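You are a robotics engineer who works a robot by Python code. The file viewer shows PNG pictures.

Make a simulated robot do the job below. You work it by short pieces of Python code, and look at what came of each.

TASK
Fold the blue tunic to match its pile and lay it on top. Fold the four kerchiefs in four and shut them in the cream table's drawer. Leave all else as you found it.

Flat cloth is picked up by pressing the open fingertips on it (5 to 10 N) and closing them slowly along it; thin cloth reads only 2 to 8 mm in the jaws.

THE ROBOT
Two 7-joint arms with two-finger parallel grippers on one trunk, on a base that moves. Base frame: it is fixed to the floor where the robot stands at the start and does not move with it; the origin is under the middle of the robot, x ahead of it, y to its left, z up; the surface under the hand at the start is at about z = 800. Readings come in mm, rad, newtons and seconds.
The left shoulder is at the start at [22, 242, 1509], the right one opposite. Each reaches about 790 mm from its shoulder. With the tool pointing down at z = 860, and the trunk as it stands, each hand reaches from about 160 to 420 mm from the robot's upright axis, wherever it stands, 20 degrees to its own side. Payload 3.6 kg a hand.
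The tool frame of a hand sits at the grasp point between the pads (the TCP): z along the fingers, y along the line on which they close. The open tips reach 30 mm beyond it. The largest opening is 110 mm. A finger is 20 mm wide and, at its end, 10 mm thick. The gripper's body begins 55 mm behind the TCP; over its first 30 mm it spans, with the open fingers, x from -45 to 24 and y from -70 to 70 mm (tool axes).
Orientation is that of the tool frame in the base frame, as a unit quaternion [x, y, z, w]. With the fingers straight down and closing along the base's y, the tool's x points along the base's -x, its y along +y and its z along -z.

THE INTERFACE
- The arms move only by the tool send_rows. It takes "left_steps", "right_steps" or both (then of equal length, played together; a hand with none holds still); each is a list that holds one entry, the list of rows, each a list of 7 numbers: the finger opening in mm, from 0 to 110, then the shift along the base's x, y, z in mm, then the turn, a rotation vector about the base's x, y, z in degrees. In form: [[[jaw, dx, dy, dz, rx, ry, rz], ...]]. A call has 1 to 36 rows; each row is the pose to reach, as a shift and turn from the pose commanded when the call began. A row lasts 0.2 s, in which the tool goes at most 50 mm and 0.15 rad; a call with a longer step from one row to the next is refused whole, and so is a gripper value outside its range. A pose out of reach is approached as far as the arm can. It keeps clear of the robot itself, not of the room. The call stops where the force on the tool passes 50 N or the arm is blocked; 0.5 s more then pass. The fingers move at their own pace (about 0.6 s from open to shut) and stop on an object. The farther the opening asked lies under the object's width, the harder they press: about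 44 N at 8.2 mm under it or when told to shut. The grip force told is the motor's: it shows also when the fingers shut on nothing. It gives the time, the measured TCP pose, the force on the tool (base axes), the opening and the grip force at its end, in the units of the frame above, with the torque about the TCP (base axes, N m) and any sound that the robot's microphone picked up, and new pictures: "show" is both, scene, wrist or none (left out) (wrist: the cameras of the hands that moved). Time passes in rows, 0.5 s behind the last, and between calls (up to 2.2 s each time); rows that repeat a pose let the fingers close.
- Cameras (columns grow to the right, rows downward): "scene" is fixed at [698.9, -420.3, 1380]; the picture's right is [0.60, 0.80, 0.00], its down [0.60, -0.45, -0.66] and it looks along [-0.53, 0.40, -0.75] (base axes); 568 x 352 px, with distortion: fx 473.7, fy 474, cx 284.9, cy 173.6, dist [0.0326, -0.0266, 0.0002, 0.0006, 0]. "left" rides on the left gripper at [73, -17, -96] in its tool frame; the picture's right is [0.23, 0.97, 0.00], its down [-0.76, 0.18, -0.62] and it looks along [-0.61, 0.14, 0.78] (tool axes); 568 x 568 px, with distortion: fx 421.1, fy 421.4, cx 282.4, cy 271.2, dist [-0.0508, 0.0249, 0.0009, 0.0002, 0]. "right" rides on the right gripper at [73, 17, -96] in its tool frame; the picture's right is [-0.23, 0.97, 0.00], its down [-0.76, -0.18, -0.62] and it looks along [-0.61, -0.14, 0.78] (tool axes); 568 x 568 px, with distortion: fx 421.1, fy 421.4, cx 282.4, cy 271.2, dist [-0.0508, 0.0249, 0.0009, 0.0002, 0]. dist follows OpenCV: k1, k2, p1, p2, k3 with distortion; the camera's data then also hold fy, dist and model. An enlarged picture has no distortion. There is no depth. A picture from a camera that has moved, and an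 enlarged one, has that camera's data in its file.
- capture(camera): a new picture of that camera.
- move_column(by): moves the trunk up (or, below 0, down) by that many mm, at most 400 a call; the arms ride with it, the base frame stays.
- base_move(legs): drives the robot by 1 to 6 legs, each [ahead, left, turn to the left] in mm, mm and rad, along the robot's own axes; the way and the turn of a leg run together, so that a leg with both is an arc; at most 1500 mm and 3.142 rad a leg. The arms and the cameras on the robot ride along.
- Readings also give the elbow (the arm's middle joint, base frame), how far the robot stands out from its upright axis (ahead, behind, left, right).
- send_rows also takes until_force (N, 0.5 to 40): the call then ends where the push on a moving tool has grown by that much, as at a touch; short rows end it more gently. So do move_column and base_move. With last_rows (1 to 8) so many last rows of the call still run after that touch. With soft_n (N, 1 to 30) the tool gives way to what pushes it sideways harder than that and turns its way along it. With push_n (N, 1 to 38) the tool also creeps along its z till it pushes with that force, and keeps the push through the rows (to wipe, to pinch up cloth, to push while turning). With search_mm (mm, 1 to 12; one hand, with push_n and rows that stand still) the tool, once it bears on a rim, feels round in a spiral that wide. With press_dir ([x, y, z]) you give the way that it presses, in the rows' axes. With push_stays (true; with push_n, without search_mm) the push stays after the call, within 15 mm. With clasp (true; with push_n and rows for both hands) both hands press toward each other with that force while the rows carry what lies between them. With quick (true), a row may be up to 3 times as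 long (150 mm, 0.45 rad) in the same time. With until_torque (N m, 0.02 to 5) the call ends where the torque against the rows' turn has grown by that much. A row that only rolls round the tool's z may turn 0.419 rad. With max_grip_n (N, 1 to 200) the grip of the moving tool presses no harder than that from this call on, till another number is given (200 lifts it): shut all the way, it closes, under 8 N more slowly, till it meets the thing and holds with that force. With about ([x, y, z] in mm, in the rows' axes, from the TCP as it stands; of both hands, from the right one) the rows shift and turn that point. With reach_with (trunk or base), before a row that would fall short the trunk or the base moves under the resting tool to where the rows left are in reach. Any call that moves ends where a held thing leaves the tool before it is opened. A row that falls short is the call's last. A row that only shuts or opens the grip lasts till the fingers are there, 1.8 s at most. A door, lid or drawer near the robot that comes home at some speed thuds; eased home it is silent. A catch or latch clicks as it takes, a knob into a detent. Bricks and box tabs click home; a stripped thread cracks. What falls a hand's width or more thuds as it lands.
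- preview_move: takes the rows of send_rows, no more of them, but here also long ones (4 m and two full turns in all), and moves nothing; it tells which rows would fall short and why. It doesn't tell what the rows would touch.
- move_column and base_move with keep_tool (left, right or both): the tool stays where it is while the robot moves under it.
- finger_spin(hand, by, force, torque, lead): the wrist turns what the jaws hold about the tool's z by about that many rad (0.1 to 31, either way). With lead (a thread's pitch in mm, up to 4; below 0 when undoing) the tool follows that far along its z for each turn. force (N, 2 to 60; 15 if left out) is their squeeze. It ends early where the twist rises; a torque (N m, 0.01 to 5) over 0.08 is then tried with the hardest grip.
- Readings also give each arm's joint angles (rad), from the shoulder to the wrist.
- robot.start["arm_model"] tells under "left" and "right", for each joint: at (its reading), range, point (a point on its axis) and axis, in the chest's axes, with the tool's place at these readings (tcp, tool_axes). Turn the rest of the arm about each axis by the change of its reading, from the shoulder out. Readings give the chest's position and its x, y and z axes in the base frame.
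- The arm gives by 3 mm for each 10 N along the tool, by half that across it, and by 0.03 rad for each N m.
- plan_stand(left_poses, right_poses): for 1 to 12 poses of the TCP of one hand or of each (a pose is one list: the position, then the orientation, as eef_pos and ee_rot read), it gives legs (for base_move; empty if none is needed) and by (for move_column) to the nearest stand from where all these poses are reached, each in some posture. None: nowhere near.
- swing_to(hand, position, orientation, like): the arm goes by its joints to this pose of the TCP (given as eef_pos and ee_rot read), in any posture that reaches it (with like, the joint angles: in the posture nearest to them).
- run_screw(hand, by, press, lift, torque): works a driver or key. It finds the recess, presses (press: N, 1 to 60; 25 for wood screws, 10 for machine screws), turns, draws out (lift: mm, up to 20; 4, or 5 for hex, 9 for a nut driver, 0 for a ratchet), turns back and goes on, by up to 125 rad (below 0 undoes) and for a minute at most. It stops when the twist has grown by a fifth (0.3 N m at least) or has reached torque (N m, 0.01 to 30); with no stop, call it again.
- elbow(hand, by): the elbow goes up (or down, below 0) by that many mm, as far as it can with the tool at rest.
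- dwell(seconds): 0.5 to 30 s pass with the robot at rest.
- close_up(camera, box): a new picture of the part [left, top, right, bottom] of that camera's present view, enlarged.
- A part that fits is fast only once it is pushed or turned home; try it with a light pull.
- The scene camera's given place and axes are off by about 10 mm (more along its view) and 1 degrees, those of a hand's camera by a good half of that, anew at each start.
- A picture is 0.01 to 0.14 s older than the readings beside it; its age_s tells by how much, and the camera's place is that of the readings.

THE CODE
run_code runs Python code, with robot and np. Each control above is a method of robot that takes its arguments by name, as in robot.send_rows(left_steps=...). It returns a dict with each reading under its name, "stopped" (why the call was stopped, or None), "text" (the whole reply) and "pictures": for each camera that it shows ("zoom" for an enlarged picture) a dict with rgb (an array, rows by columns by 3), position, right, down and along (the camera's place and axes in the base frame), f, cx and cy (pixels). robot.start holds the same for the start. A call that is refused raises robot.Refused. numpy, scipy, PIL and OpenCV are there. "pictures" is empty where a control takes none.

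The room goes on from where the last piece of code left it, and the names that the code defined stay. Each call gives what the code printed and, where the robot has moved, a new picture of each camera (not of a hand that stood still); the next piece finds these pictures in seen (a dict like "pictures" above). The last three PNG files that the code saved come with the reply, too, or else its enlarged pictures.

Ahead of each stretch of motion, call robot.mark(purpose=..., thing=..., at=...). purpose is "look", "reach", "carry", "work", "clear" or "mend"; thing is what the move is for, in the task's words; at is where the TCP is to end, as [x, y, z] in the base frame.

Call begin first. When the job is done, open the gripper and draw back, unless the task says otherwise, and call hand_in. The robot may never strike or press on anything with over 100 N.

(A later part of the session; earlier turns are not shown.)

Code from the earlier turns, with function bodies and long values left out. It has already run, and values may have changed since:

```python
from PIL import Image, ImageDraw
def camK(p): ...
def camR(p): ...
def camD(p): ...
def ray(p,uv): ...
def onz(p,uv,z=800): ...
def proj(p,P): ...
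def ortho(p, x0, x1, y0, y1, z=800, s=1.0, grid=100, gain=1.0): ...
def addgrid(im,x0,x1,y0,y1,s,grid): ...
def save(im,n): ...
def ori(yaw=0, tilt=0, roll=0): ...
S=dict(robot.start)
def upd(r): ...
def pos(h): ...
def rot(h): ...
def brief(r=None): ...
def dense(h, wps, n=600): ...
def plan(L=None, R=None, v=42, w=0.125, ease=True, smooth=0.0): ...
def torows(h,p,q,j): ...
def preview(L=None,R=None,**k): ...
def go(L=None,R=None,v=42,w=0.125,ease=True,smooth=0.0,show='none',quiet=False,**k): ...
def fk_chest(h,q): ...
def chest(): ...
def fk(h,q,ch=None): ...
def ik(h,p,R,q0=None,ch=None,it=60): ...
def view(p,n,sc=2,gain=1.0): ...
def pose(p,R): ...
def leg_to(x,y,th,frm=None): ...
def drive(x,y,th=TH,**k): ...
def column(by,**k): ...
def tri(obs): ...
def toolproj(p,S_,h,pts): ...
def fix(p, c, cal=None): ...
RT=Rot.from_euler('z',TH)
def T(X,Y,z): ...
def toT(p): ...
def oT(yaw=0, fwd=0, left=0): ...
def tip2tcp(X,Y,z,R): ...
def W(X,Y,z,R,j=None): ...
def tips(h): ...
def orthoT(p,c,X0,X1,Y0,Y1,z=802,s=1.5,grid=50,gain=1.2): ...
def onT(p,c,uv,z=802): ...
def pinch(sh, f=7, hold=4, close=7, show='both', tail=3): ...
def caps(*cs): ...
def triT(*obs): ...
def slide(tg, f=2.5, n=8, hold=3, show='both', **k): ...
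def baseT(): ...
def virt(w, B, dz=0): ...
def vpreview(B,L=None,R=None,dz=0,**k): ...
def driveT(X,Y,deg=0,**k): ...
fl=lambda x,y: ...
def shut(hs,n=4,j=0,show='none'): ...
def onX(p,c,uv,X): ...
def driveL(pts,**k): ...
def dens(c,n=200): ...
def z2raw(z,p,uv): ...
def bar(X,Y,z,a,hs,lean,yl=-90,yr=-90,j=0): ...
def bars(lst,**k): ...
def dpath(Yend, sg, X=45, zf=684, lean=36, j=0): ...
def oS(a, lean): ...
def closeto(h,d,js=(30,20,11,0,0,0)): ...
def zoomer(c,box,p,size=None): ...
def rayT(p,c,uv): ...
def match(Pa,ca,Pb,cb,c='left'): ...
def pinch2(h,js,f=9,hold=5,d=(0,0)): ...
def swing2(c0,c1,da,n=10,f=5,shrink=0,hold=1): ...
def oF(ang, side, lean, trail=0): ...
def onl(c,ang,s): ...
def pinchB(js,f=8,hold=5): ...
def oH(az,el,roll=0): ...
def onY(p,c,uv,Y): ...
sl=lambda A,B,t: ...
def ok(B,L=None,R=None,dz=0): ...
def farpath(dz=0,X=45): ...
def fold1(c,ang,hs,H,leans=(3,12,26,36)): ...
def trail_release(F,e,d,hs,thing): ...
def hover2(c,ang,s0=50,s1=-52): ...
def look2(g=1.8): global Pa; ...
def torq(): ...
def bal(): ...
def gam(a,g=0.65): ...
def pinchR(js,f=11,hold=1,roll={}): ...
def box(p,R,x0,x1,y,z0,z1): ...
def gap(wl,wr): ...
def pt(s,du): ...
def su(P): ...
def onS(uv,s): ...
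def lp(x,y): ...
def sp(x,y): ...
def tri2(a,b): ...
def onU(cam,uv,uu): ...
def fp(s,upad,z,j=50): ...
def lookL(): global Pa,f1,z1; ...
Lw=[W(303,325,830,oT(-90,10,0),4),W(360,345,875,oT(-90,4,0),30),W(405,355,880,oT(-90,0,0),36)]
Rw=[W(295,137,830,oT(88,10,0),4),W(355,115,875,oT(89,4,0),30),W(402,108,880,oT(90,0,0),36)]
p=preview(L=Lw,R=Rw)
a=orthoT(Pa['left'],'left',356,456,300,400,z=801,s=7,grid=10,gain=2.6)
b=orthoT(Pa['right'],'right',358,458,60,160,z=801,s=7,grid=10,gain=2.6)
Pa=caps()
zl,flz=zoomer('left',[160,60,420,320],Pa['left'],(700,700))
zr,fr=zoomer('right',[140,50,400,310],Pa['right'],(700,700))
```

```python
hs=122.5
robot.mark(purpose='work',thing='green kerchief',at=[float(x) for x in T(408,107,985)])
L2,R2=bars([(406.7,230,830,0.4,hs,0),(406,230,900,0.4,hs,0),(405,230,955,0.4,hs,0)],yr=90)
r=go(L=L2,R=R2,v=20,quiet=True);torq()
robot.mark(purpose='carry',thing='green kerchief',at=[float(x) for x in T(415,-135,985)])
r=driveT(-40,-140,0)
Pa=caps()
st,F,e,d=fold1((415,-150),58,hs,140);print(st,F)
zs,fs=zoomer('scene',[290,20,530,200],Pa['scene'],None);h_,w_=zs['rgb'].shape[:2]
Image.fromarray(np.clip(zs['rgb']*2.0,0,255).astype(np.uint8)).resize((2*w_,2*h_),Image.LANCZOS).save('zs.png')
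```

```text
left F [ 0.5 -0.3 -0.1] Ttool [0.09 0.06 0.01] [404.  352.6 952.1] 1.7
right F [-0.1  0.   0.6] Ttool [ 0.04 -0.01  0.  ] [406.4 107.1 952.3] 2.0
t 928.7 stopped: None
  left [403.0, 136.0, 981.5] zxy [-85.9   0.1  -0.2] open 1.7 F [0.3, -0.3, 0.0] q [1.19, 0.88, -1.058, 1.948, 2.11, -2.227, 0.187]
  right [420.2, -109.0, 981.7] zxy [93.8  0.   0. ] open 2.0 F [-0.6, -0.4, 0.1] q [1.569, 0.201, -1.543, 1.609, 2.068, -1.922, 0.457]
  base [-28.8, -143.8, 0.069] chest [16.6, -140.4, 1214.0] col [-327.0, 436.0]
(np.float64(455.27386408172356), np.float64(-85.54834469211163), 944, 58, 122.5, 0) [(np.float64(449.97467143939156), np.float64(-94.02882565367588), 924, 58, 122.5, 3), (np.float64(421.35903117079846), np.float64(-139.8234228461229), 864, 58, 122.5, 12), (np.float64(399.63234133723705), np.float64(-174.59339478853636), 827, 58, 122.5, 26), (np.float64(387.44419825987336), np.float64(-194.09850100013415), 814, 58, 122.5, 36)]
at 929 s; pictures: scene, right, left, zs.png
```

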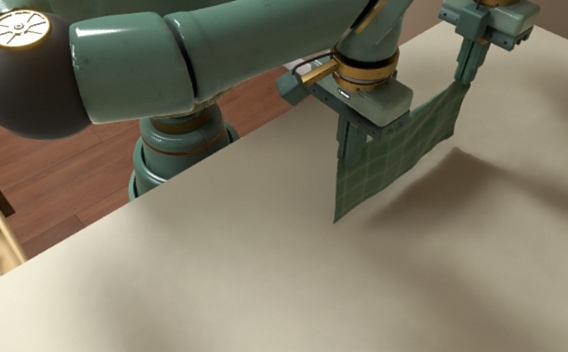

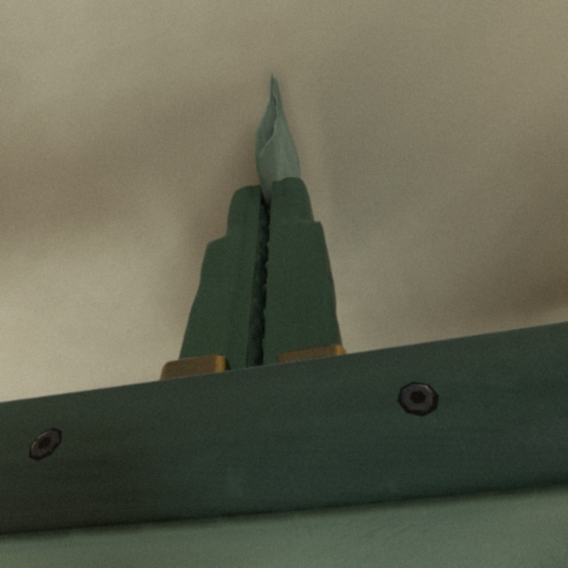

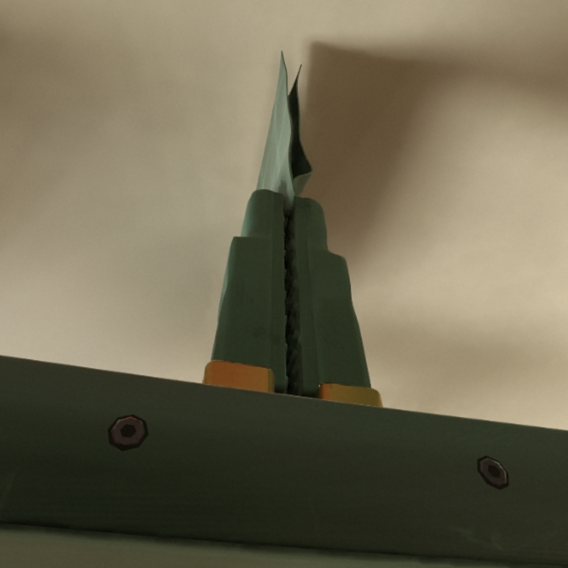

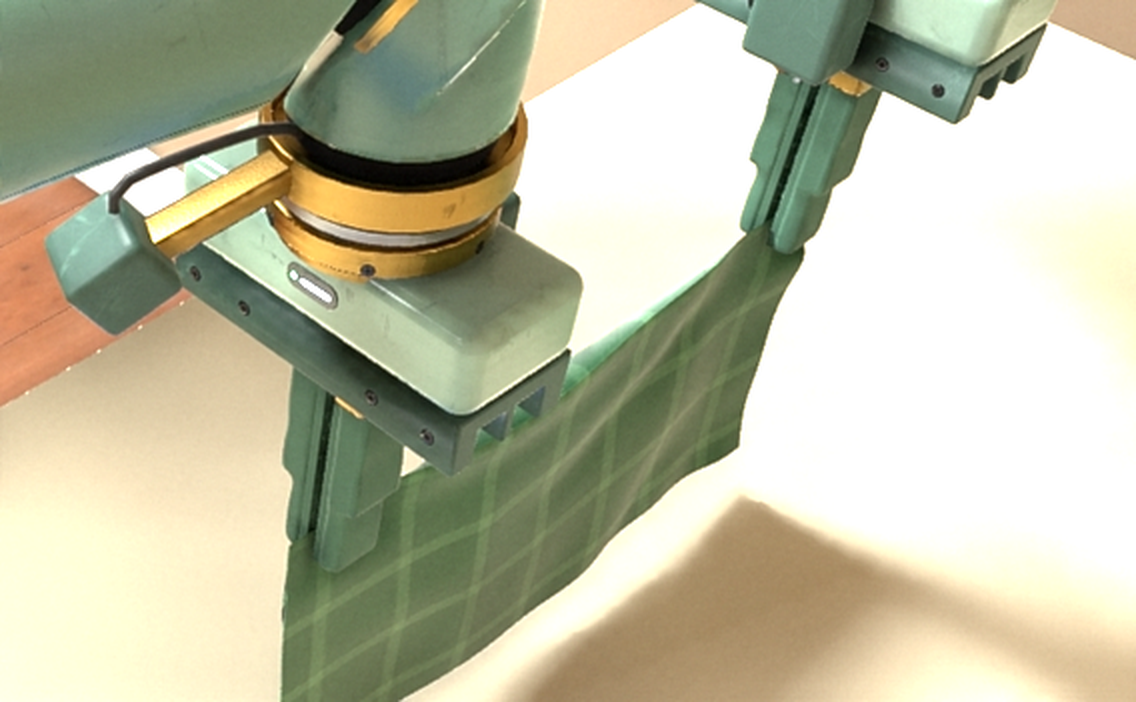

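```python
b0=((tips('left')+tips('right'))/2);print(b0)
path=[(425,-40,951,18,hs,0),(443,-65,948,40,hs,0),st]
L2,R2=bars(path+F,yr=90)
p=preview(L=L2,R=R2);print(p['text'][:400])
if 'every row' in p['text']:
    robot.mark(purpose='work',thing='green kerchief',at=[float(x) for x in R2[-1][0]])
    L2,R2=bars(path,yr=90)
    r=go(L=L2,R=R2,v=30,w=0.11,smooth=0.7,quiet=True)
    r=trail_release(F,e,d,hs,'green kerchief')
    Pa=caps()
    zs,fs=zoomer('scene',[250,130,470,330],Pa['scene'],None);h_,w_=zs['rgb'].shape[:2]
    Image.fromarray(np.clip(zs['rgb']*2.0,0,255).astype(np.uint8)).resize((2*w_,2*h_),Image.LANCZOS).save('zs.png')
```

```text
[411.7 -11.  951.6]
15 rows: every row is in reach
every row is in reach
t 935.5 stopped: None
  left [266.6, -157.3, 850.8] zxy [-28.8  36.2   0. ] open 11.9 F [0.8, -0.2, -0.4] q [1.391, -0.318, -2.054, 1.621, 2.07, -2.344, 2.37]
  right [481.2, -274.7, 850.4] zxy [151.3 -36.1   0.1] open 11.9 F [-0.6, -0.6, 0.3] q [0.801, 0.805, -1.037, 1.758, 1.398, -1.045, -1.539]
  base [-28.8, -143.8, 0.069] chest [16.7, -141.1, 1214.0] col [-327.0, 436.0]
  | left joints allow a turn about the tool's z of: [5.585, -0.698]
  | right joints allow a turn about the tool's z of: [4.538, -1.396]
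at 936 s; pictures: scene, right, left, zs.png
```

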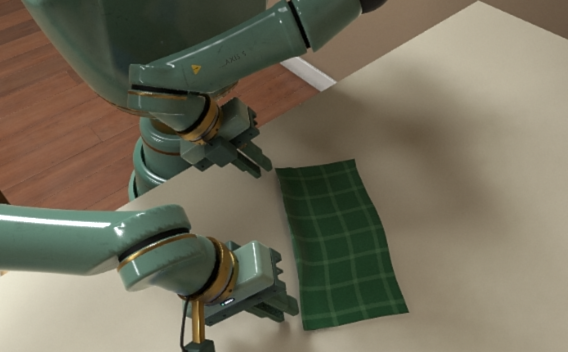

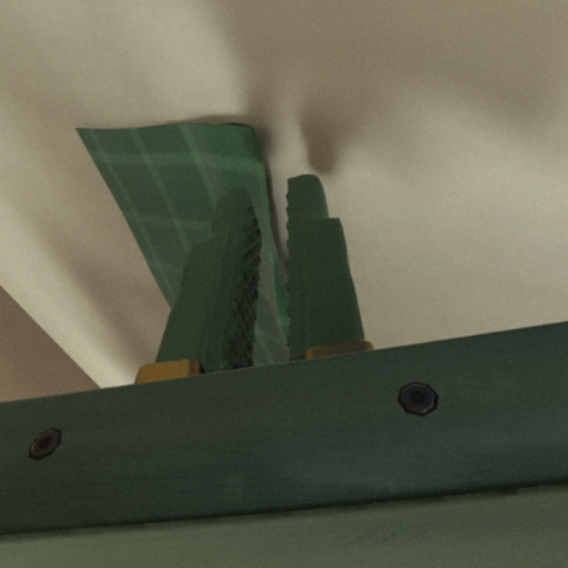

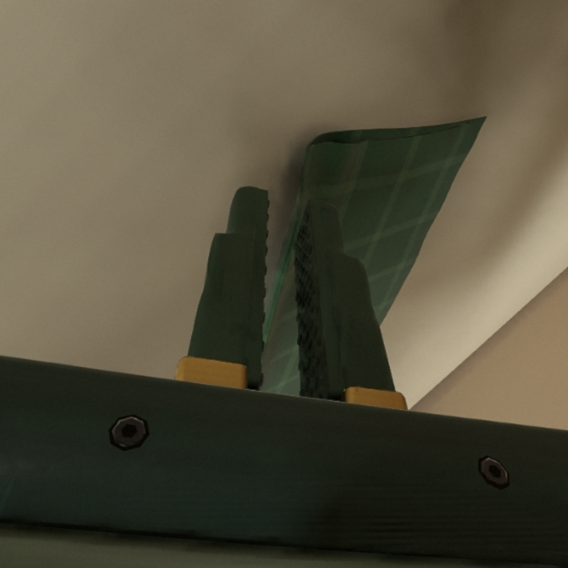

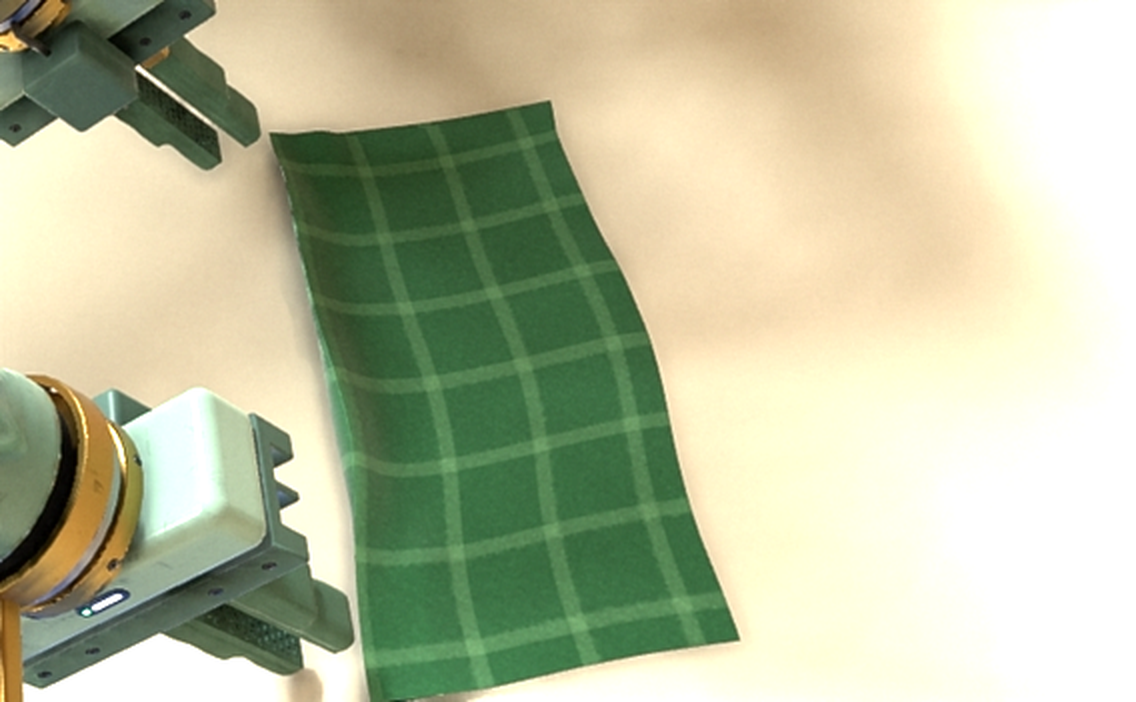

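```python
Image.fromarray(orthoT(Pa['scene'],'scene',230,600,-320,30,z=804,s=2.6,grid=20,gain=2.0)).save('o2.png')
for nm,p_ in[('open near',(551,101)),('open far',(739,640)),('fold near',(272,133)),('line open',(648,338)),('line 2',(525,364)),('line 3',(432,382)),('line fold',(335,378))]:
    print(nm,onT(Pa['scene'],'scene',np.ravel(fs(*p_)),803 if 'fold' not in nm else 815))
print(onT(Pa['scene'],'scene',(304,330),810))
```

```text
open near [[330.8 -12.8 803. ]]
open far [[ 569.6 -161.6  803. ]]
fold near [[ 266.5 -135.   815. ]]
line open [[455.3 -83.2 803. ]]
line 2 [[ 430.1 -132.6  803. ]]
line 3 [[ 410.9 -168.6  803. ]]
line fold [[ 388.7 -203.4  815. ]]
[[ 500.  -283.5  810. ]]
at 936 s; pictures: o2.png
```

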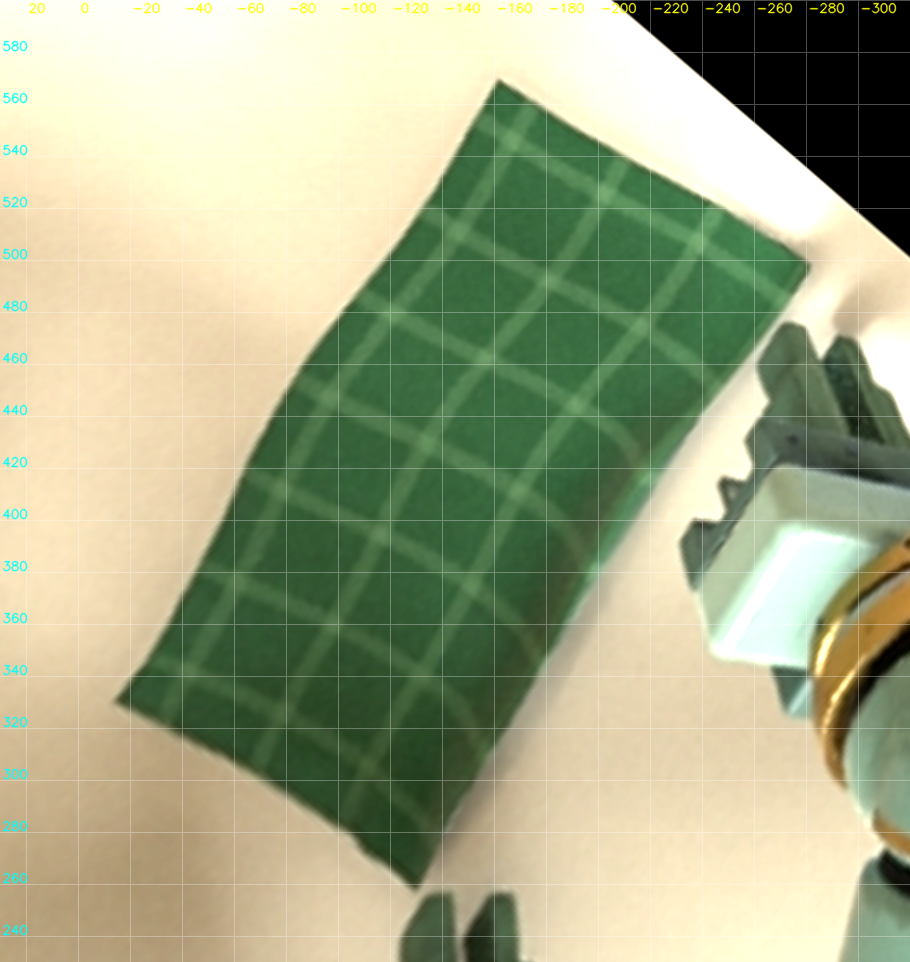

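```python
c=(421,-143);ang=61
Lw,Rw=hover2(c,ang,46,-48)
Lw[-1]=W(*onl(c,ang,46),850,oF(ang,1,21),54);Rw[-1]=W(*onl(c,ang,-48),853,oF(ang,-1,20),54)
p=preview(L=Lw,R=Rw);print(p['text'][:400])
if 'every row' in p['text']:
    robot.mark(purpose='reach',thing='green kerchief',at=[float(x) for x in T(*onl(c,ang,-46),833)])
    r=go(L=Lw,R=Rw,v=36,smooth=0.7,quiet=True)
    look2(2.4)
    a=orthoT(Pa['left'],'left',350,510,-210,-50,z=803,s=5,grid=20,gain=2.4)
    b=orthoT(Pa['right'],'right',330,490,-260,-100,z=806,s=5,grid=20,gain=2.4)
    Image.fromarray(np.hstack([a,b])).save('o.png')
for s in(42,-46): print(s,onl(c,ang,s))
```

```text
16 rows: every row is in reach
every row is in reach
42 (np.float64(441.3620040503462), np.float64(-106.26597230014538))
-46 (np.float64(398.6987574686685), np.float64(-183.23250652841222))
at 939 s; pictures: scene, right, left, ab.png, zs.png, o.png
```

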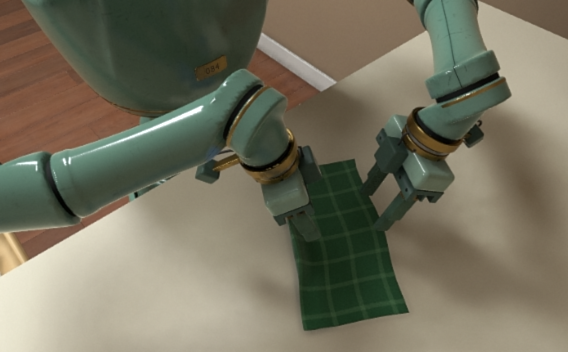

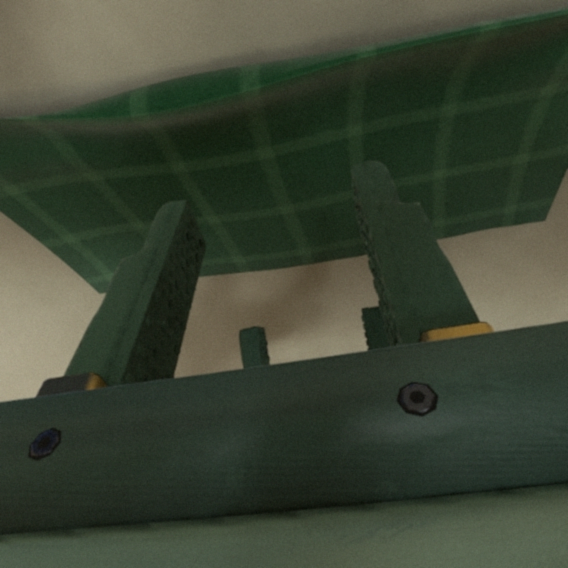

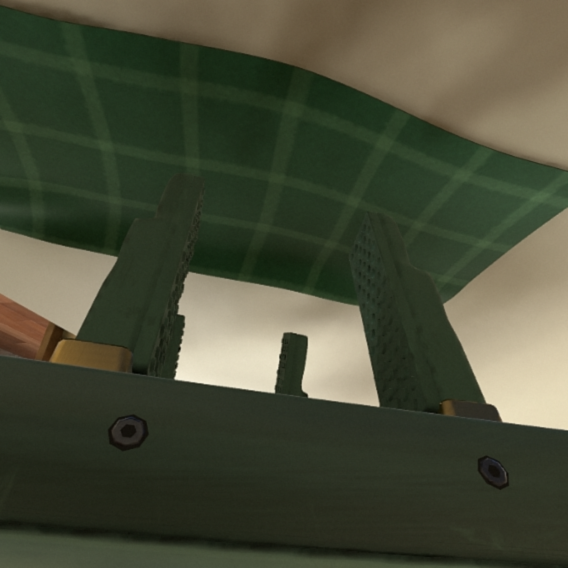

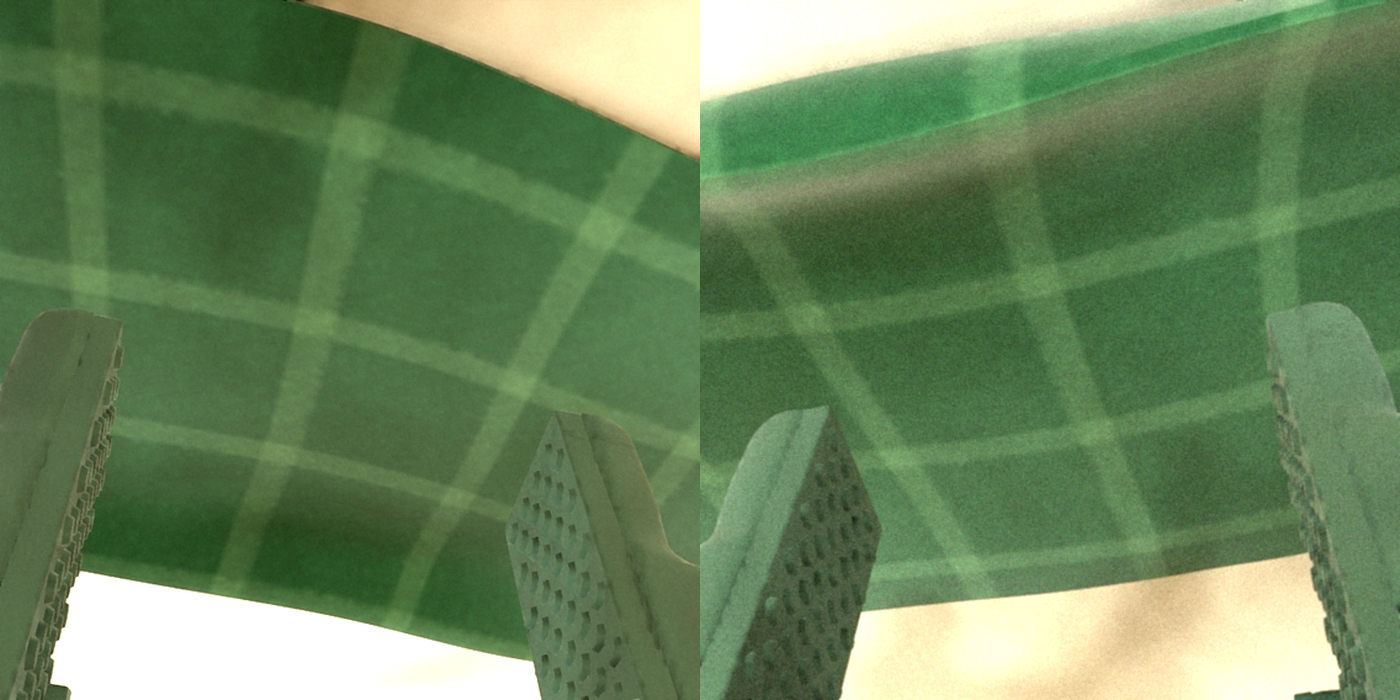

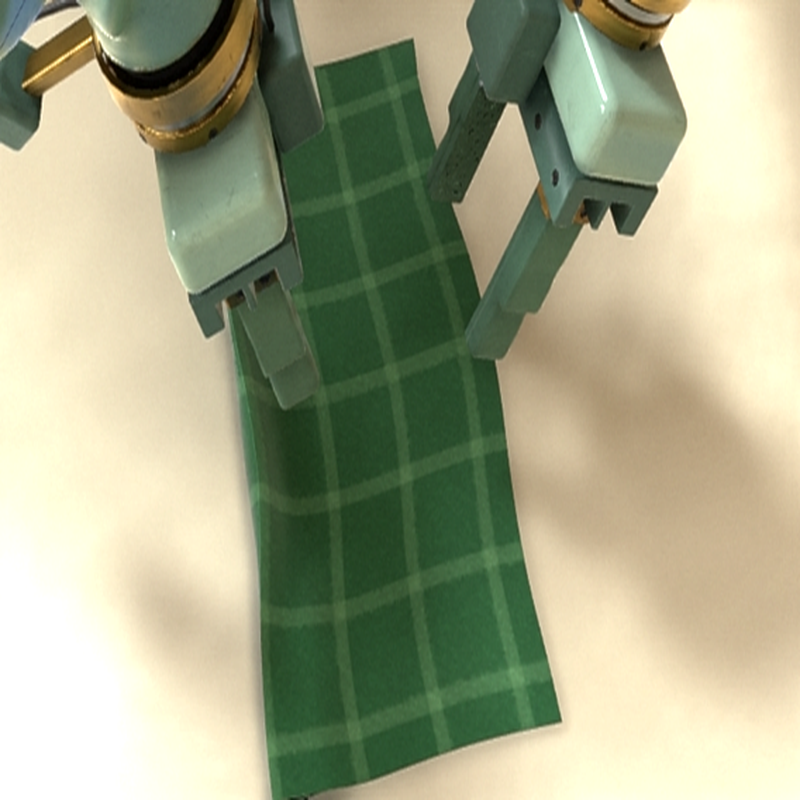

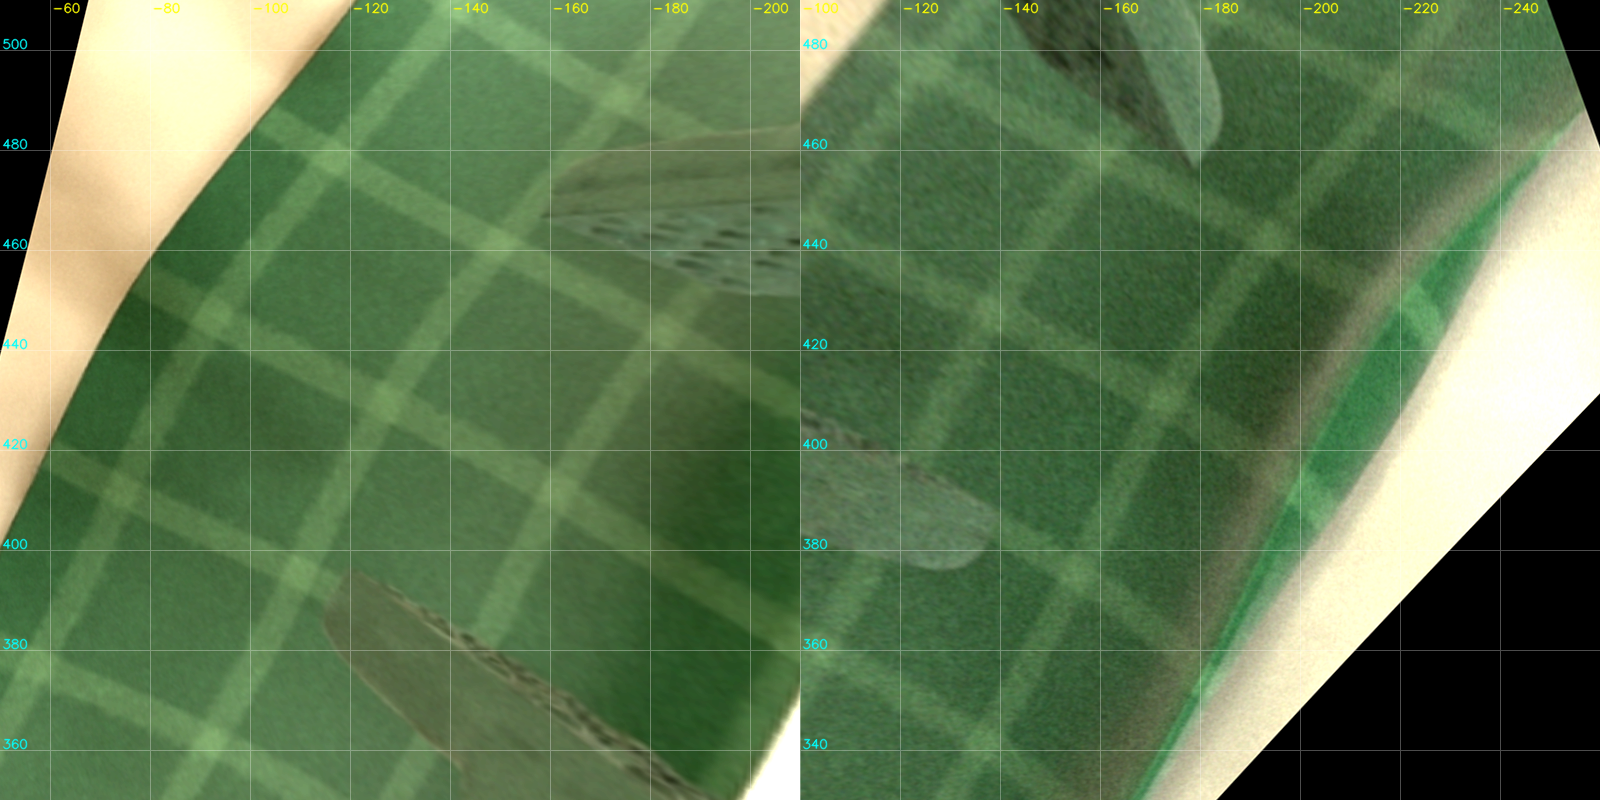

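```python
c2=c;u=np.array([np.sin(np.radians(ang)),-np.cos(np.radians(ang))])
r=go(L=[W(*pt(43,-4.5),814,oF(ang,1,21),54)],R=[W(*pt(-47,1),815,oF(ang,-1,20),54)],v=14,quiet=True)
T0={h:np.array(S[h+'_wrist_torque']) for h in('left','right')};F0={h:np.array(S[h+'_wrist_force']) for h in('left','right')}
robot.mark(purpose='work',thing='green kerchief',at=[float(x) for x in T(*pt(-47,1),833)])
r=pinchB([54,54],f=11,hold=5)
bal();look2(2.6)
```

```text
left 52.8 0.0 [0.9, -0.8, 9.5] [ 438.3 -103.   805.8] None
right 53.1 0.6 [-0.4, -2.5, 12.7] [ 399.2 -184.7  806.6] None
left F [-3.8  0.3 -8.4] T [ 0.05  0.03 -0.02] load at y = -7.4 [ 438.3 -103.   805.8]
right F [ -2.3  -1.2 -12. ] T [ 0.13 -0.04 -0.04] load at y = -7.8 [ 399.2 -184.7  806.6]
at 942 s; pictures: scene, right, left, ab.png, zs.png
```

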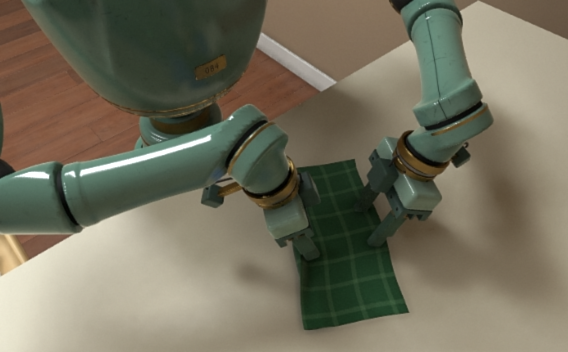

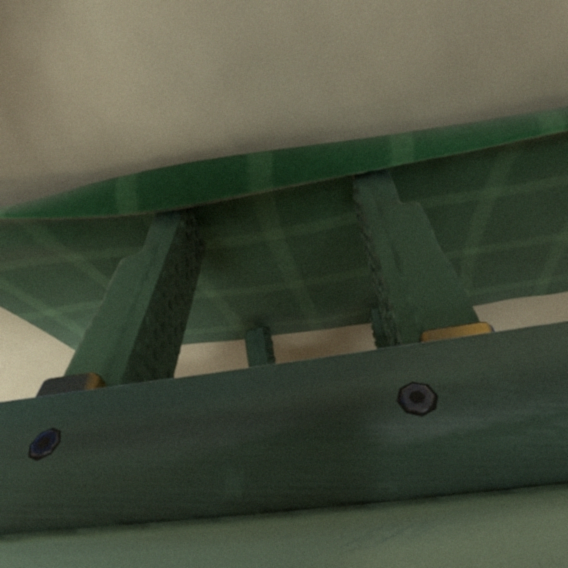

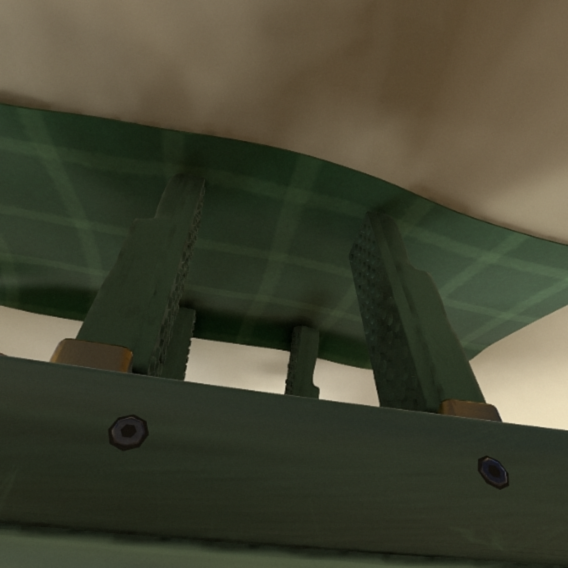

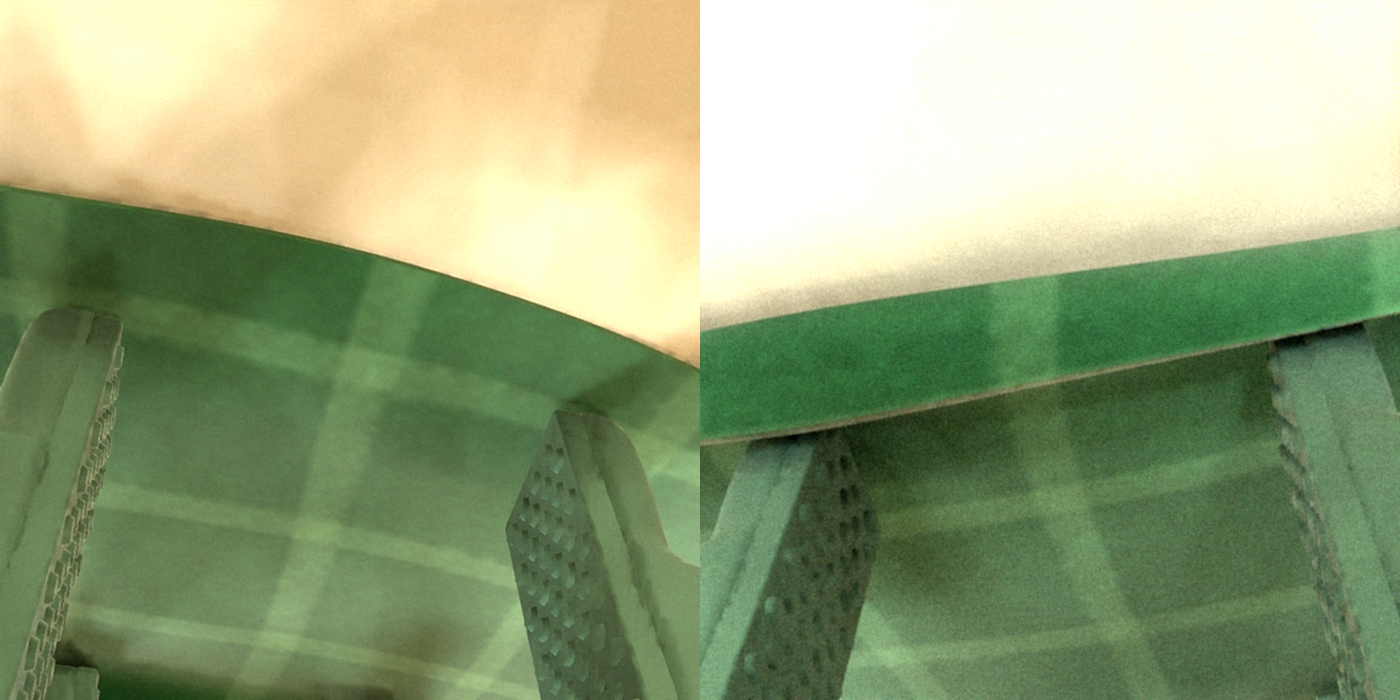

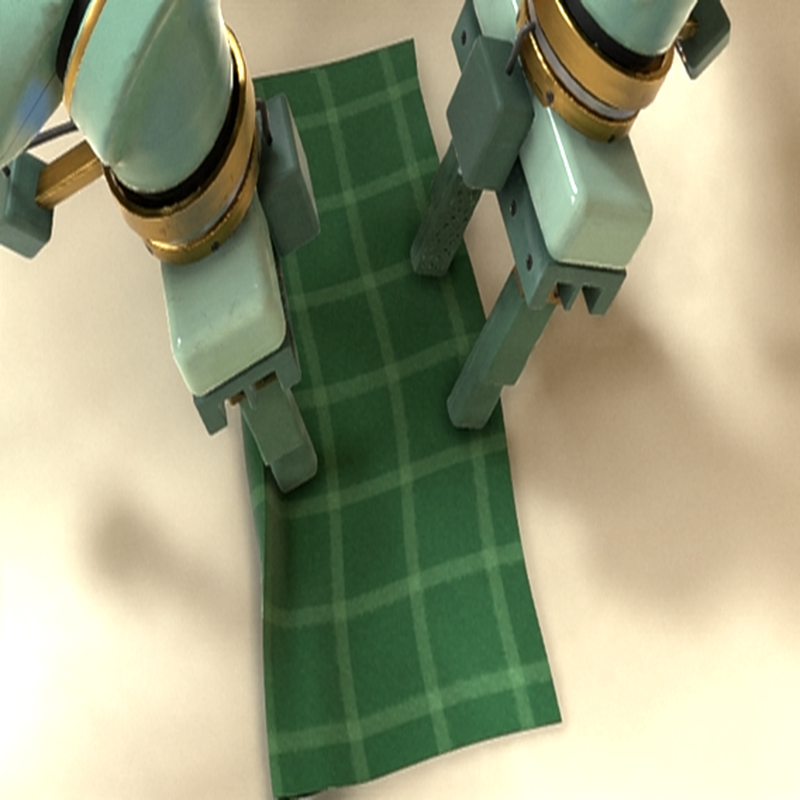

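```python
ds=RT.apply([np.cos(np.radians(ang)),np.sin(np.radians(ang)),0])
rows=[[54.]+[float(x) for x in -s_*ds+np.array([0,0,z_])]+[0.,0.,0.] for s_,z_ in[(0,5.5),(4,6),(8,6),(12,6),(14,4)]]
r=upd(robot.send_rows(right_steps=[rows]));torq()
r=pinchR([54],f=11,hold=3,roll={'left':0.2,'right':0.2})
bal();look2(2.6)
```

```text
left F [ 0.3 -1.3  9.9] Ttool [ 0.29 -0.01 -0.08] [ 438.4 -103.   805.7] 52.8
right F [0.4 1.7 5.7] Ttool [ 0.14 -0.1  -0.1 ] [ 392.1 -195.9  808.2] 52.8
left 52.5 0.1 [1.1, -1.1, 11.3] [ 438.4 -103.   805.7] None
right 52.8 0.0 [-0.7, 0.1, 10.6] [ 392.4 -196.3  806.4] None
left F [ -4.7   0.6 -10. ] T [ 0.17  0.01 -0.08] load at y = -18.5 [ 438.4 -103.   805.7]
right F [-3.7  0.2 -9.3] T [ 0.21 -0.07 -0.11] load at y = -23.1 [ 392.4 -196.3  806.4]
at 944 s; pictures: scene, right, ab.png, zs.png
```

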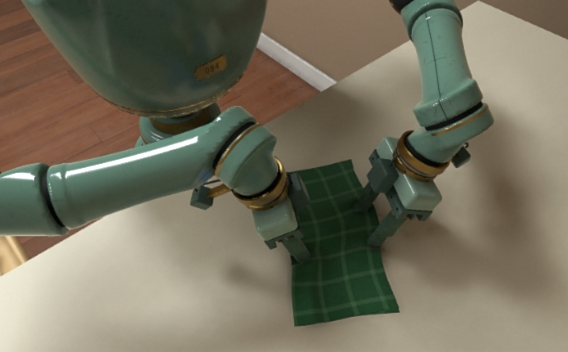

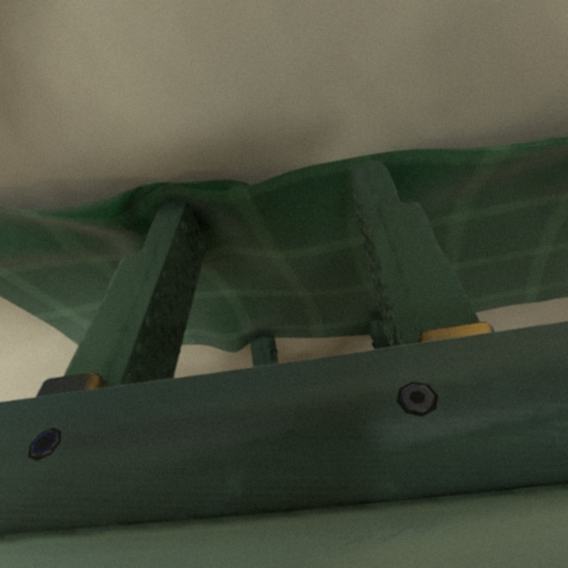

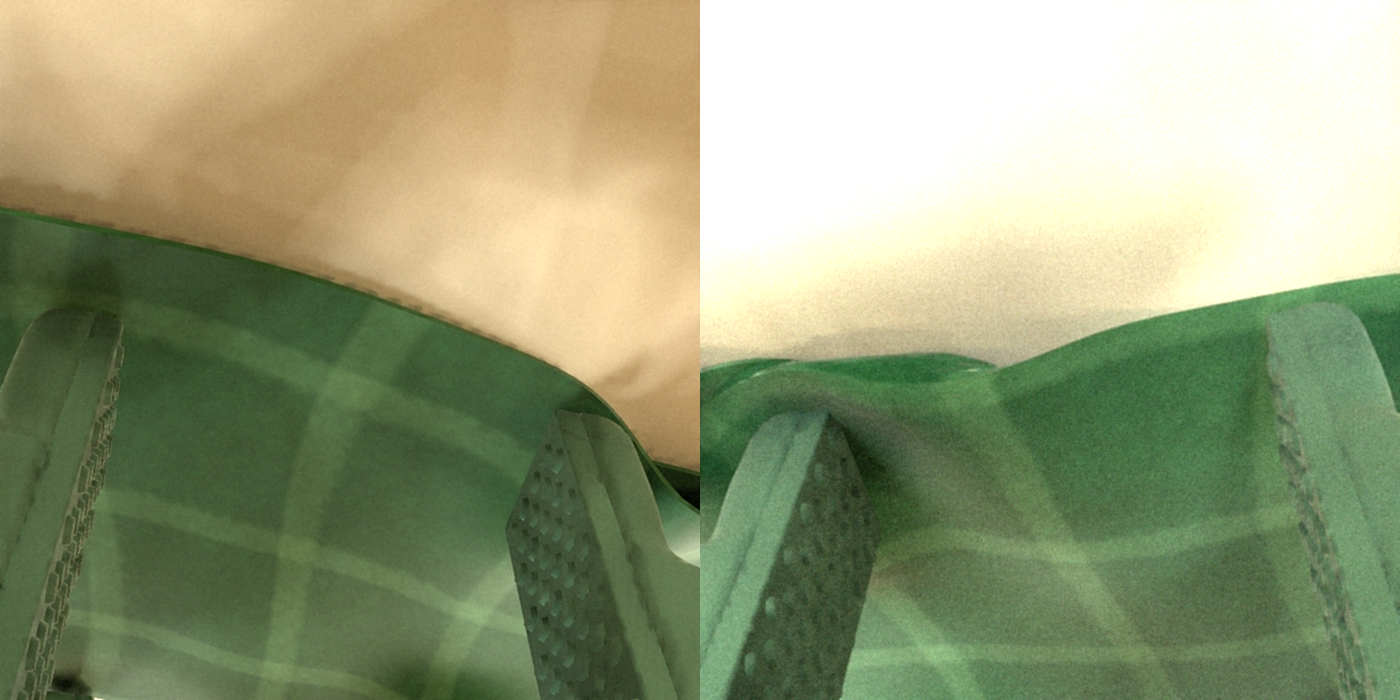

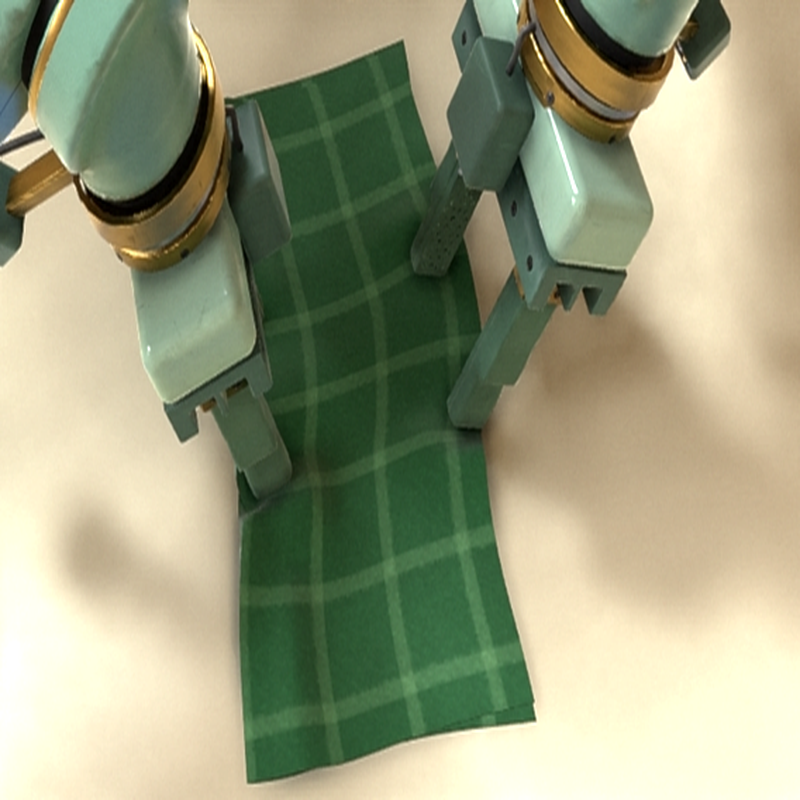

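```python
rv=rot('left').apply([0.55,0,0])
rows=[[54.]+[float(x) for x in -s_*ds+np.array([0,0,z_])]+[float(x) for x in rv] for s_,z_ in[(0,7),(0,11),(5,11),(9,10),(9,5)]]
r=upd(robot.send_rows(left_steps=[rows]));torq()
r=pinchR([54],f=11,hold=3,roll={'left':0.0,'right':0.7})
bal();look2(2.6)
```

```text
left F [ 0.4 -0.2  0.6] Ttool [ 0.09  0.01 -0.01] [ 433.1 -111.3  806.6] 52.8
right F [-0.5  0.8 10.4] Ttool [ 0.26 -0.09 -0.13] [ 392.5 -196.4  806.4] 52.8
left 52.8 0.0 [0.9, -0.5, 7.9] [ 433.  -111.2  805.9] None
right 52.8 0.1 [-0.6, -1.5, 13.8] [ 392.6 -196.5  806.3] None
left F [-3.   0.1 -7. ] T [-0.16  0.02  0.03] load at y = 21.9 [ 433.  -111.2  805.9]
right F [ -3.5  -0.8 -12.8] T [-0.22 -0.03  0.03] load at y = 18.9 [ 392.6 -196.5  806.3]
at 947 s; pictures: scene, left, ab.png, zs.png
```

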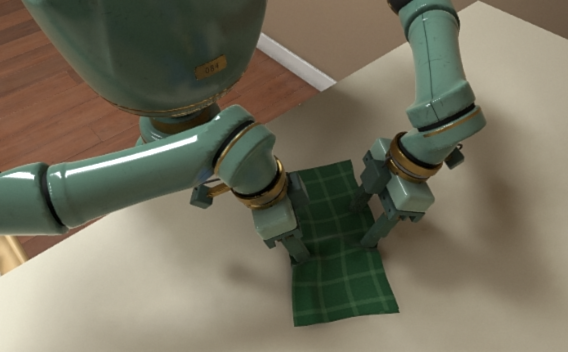

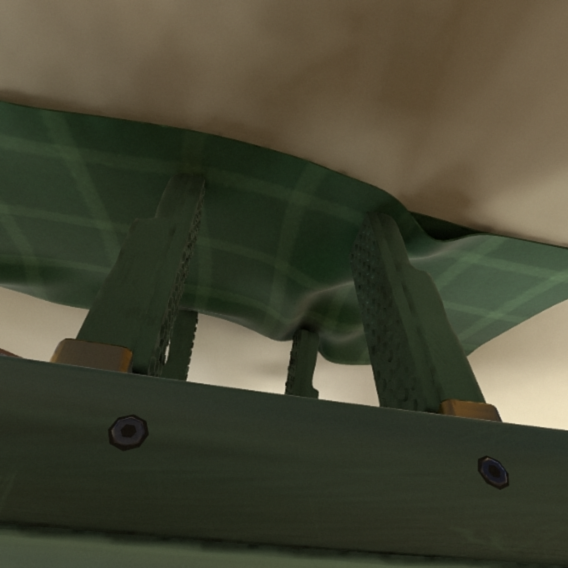

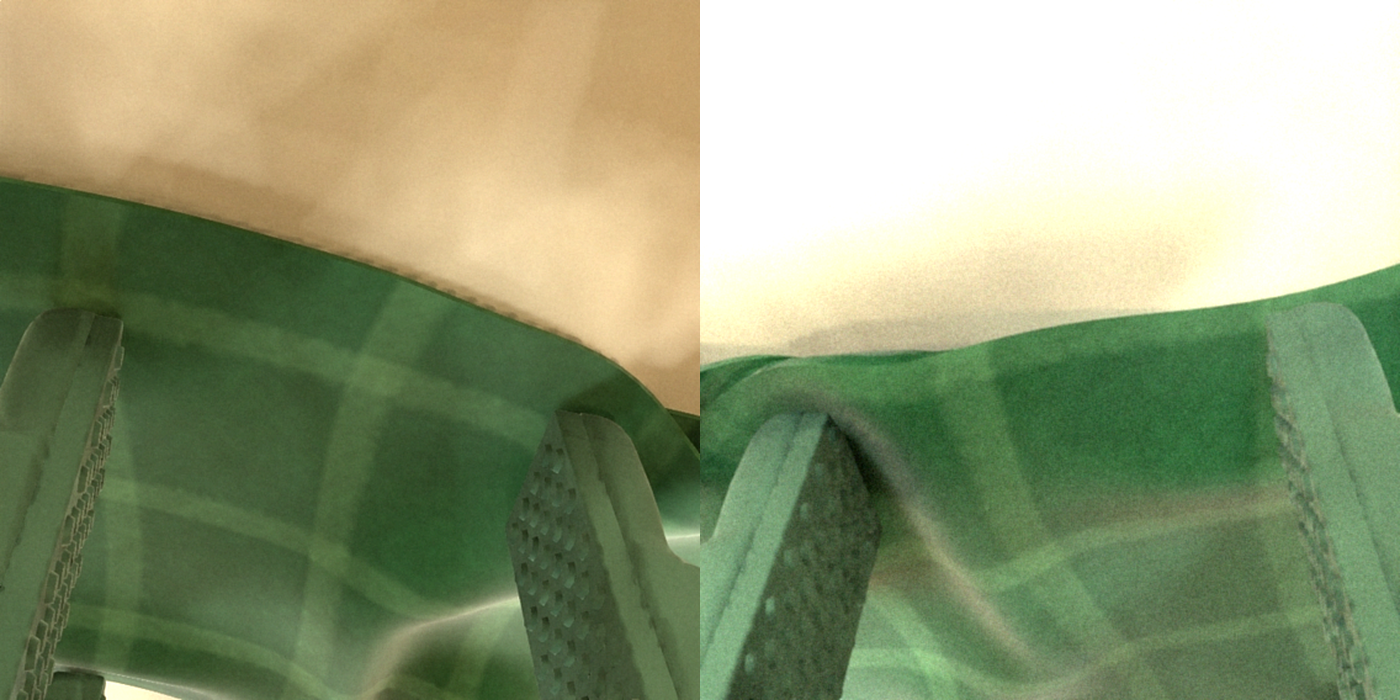

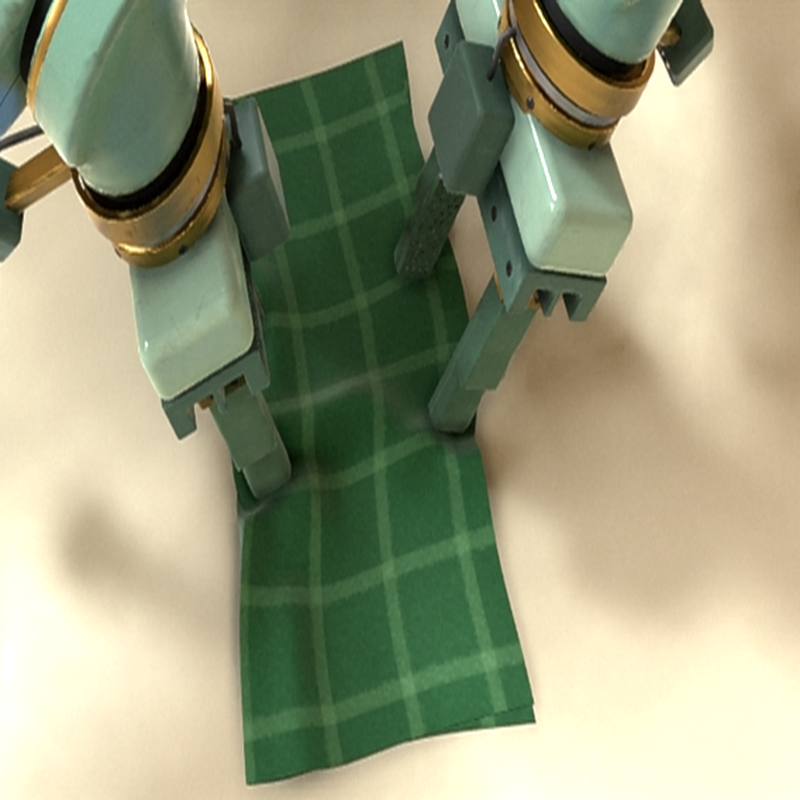

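```python
r=pinchR([54],f=11,hold=2,roll={'left':-0.28,'right':-0.3})
b_=bal()
r=pinchR([48,42,36,30,30],f=11,hold=1,roll={h:float(np.clip(-b_[h]*0.012,-0.2,0.2)) for h in b_})
bal();look2(2.6)
```

```text
left 52.8 0.2 [-2.0, 1.1, 11.9] [ 433.2 -111.4  805.8] None
right 52.8 0.0 [0.4, -0.8, 10.5] [ 392.5 -196.5  806.4] None
left F [ -4.3  -3.2 -10.8] T [-0.07  0.04  0.01] load at y = 15.8 [ 433.2 -111.4  805.8]
right F [-3.3 -1.3 -9.3] T [-0.09 -0.03  0.  ] load at y = 13.3 [ 392.5 -196.5  806.4]
left 29.6 1.8 [0.0, 0.1, 11.1] [ 433.2 -111.8  805.9] None
right 29.6 1.8 [0.1, -0.5, 10.5] [ 392.8 -197.   806.3] None
left F [ -4.  -1. -10.] T [-0.05  0.01  0.01] load at y = 7.8 [ 433.2 -111.8  805.9]
right F [-3.4 -0.9 -9.3] T [ 0.04 -0.02 -0.03] load at y = -0.9 [ 392.8 -197.   806.3]
at 950 s; pictures: scene, right, left, ab.png, zs.png
```

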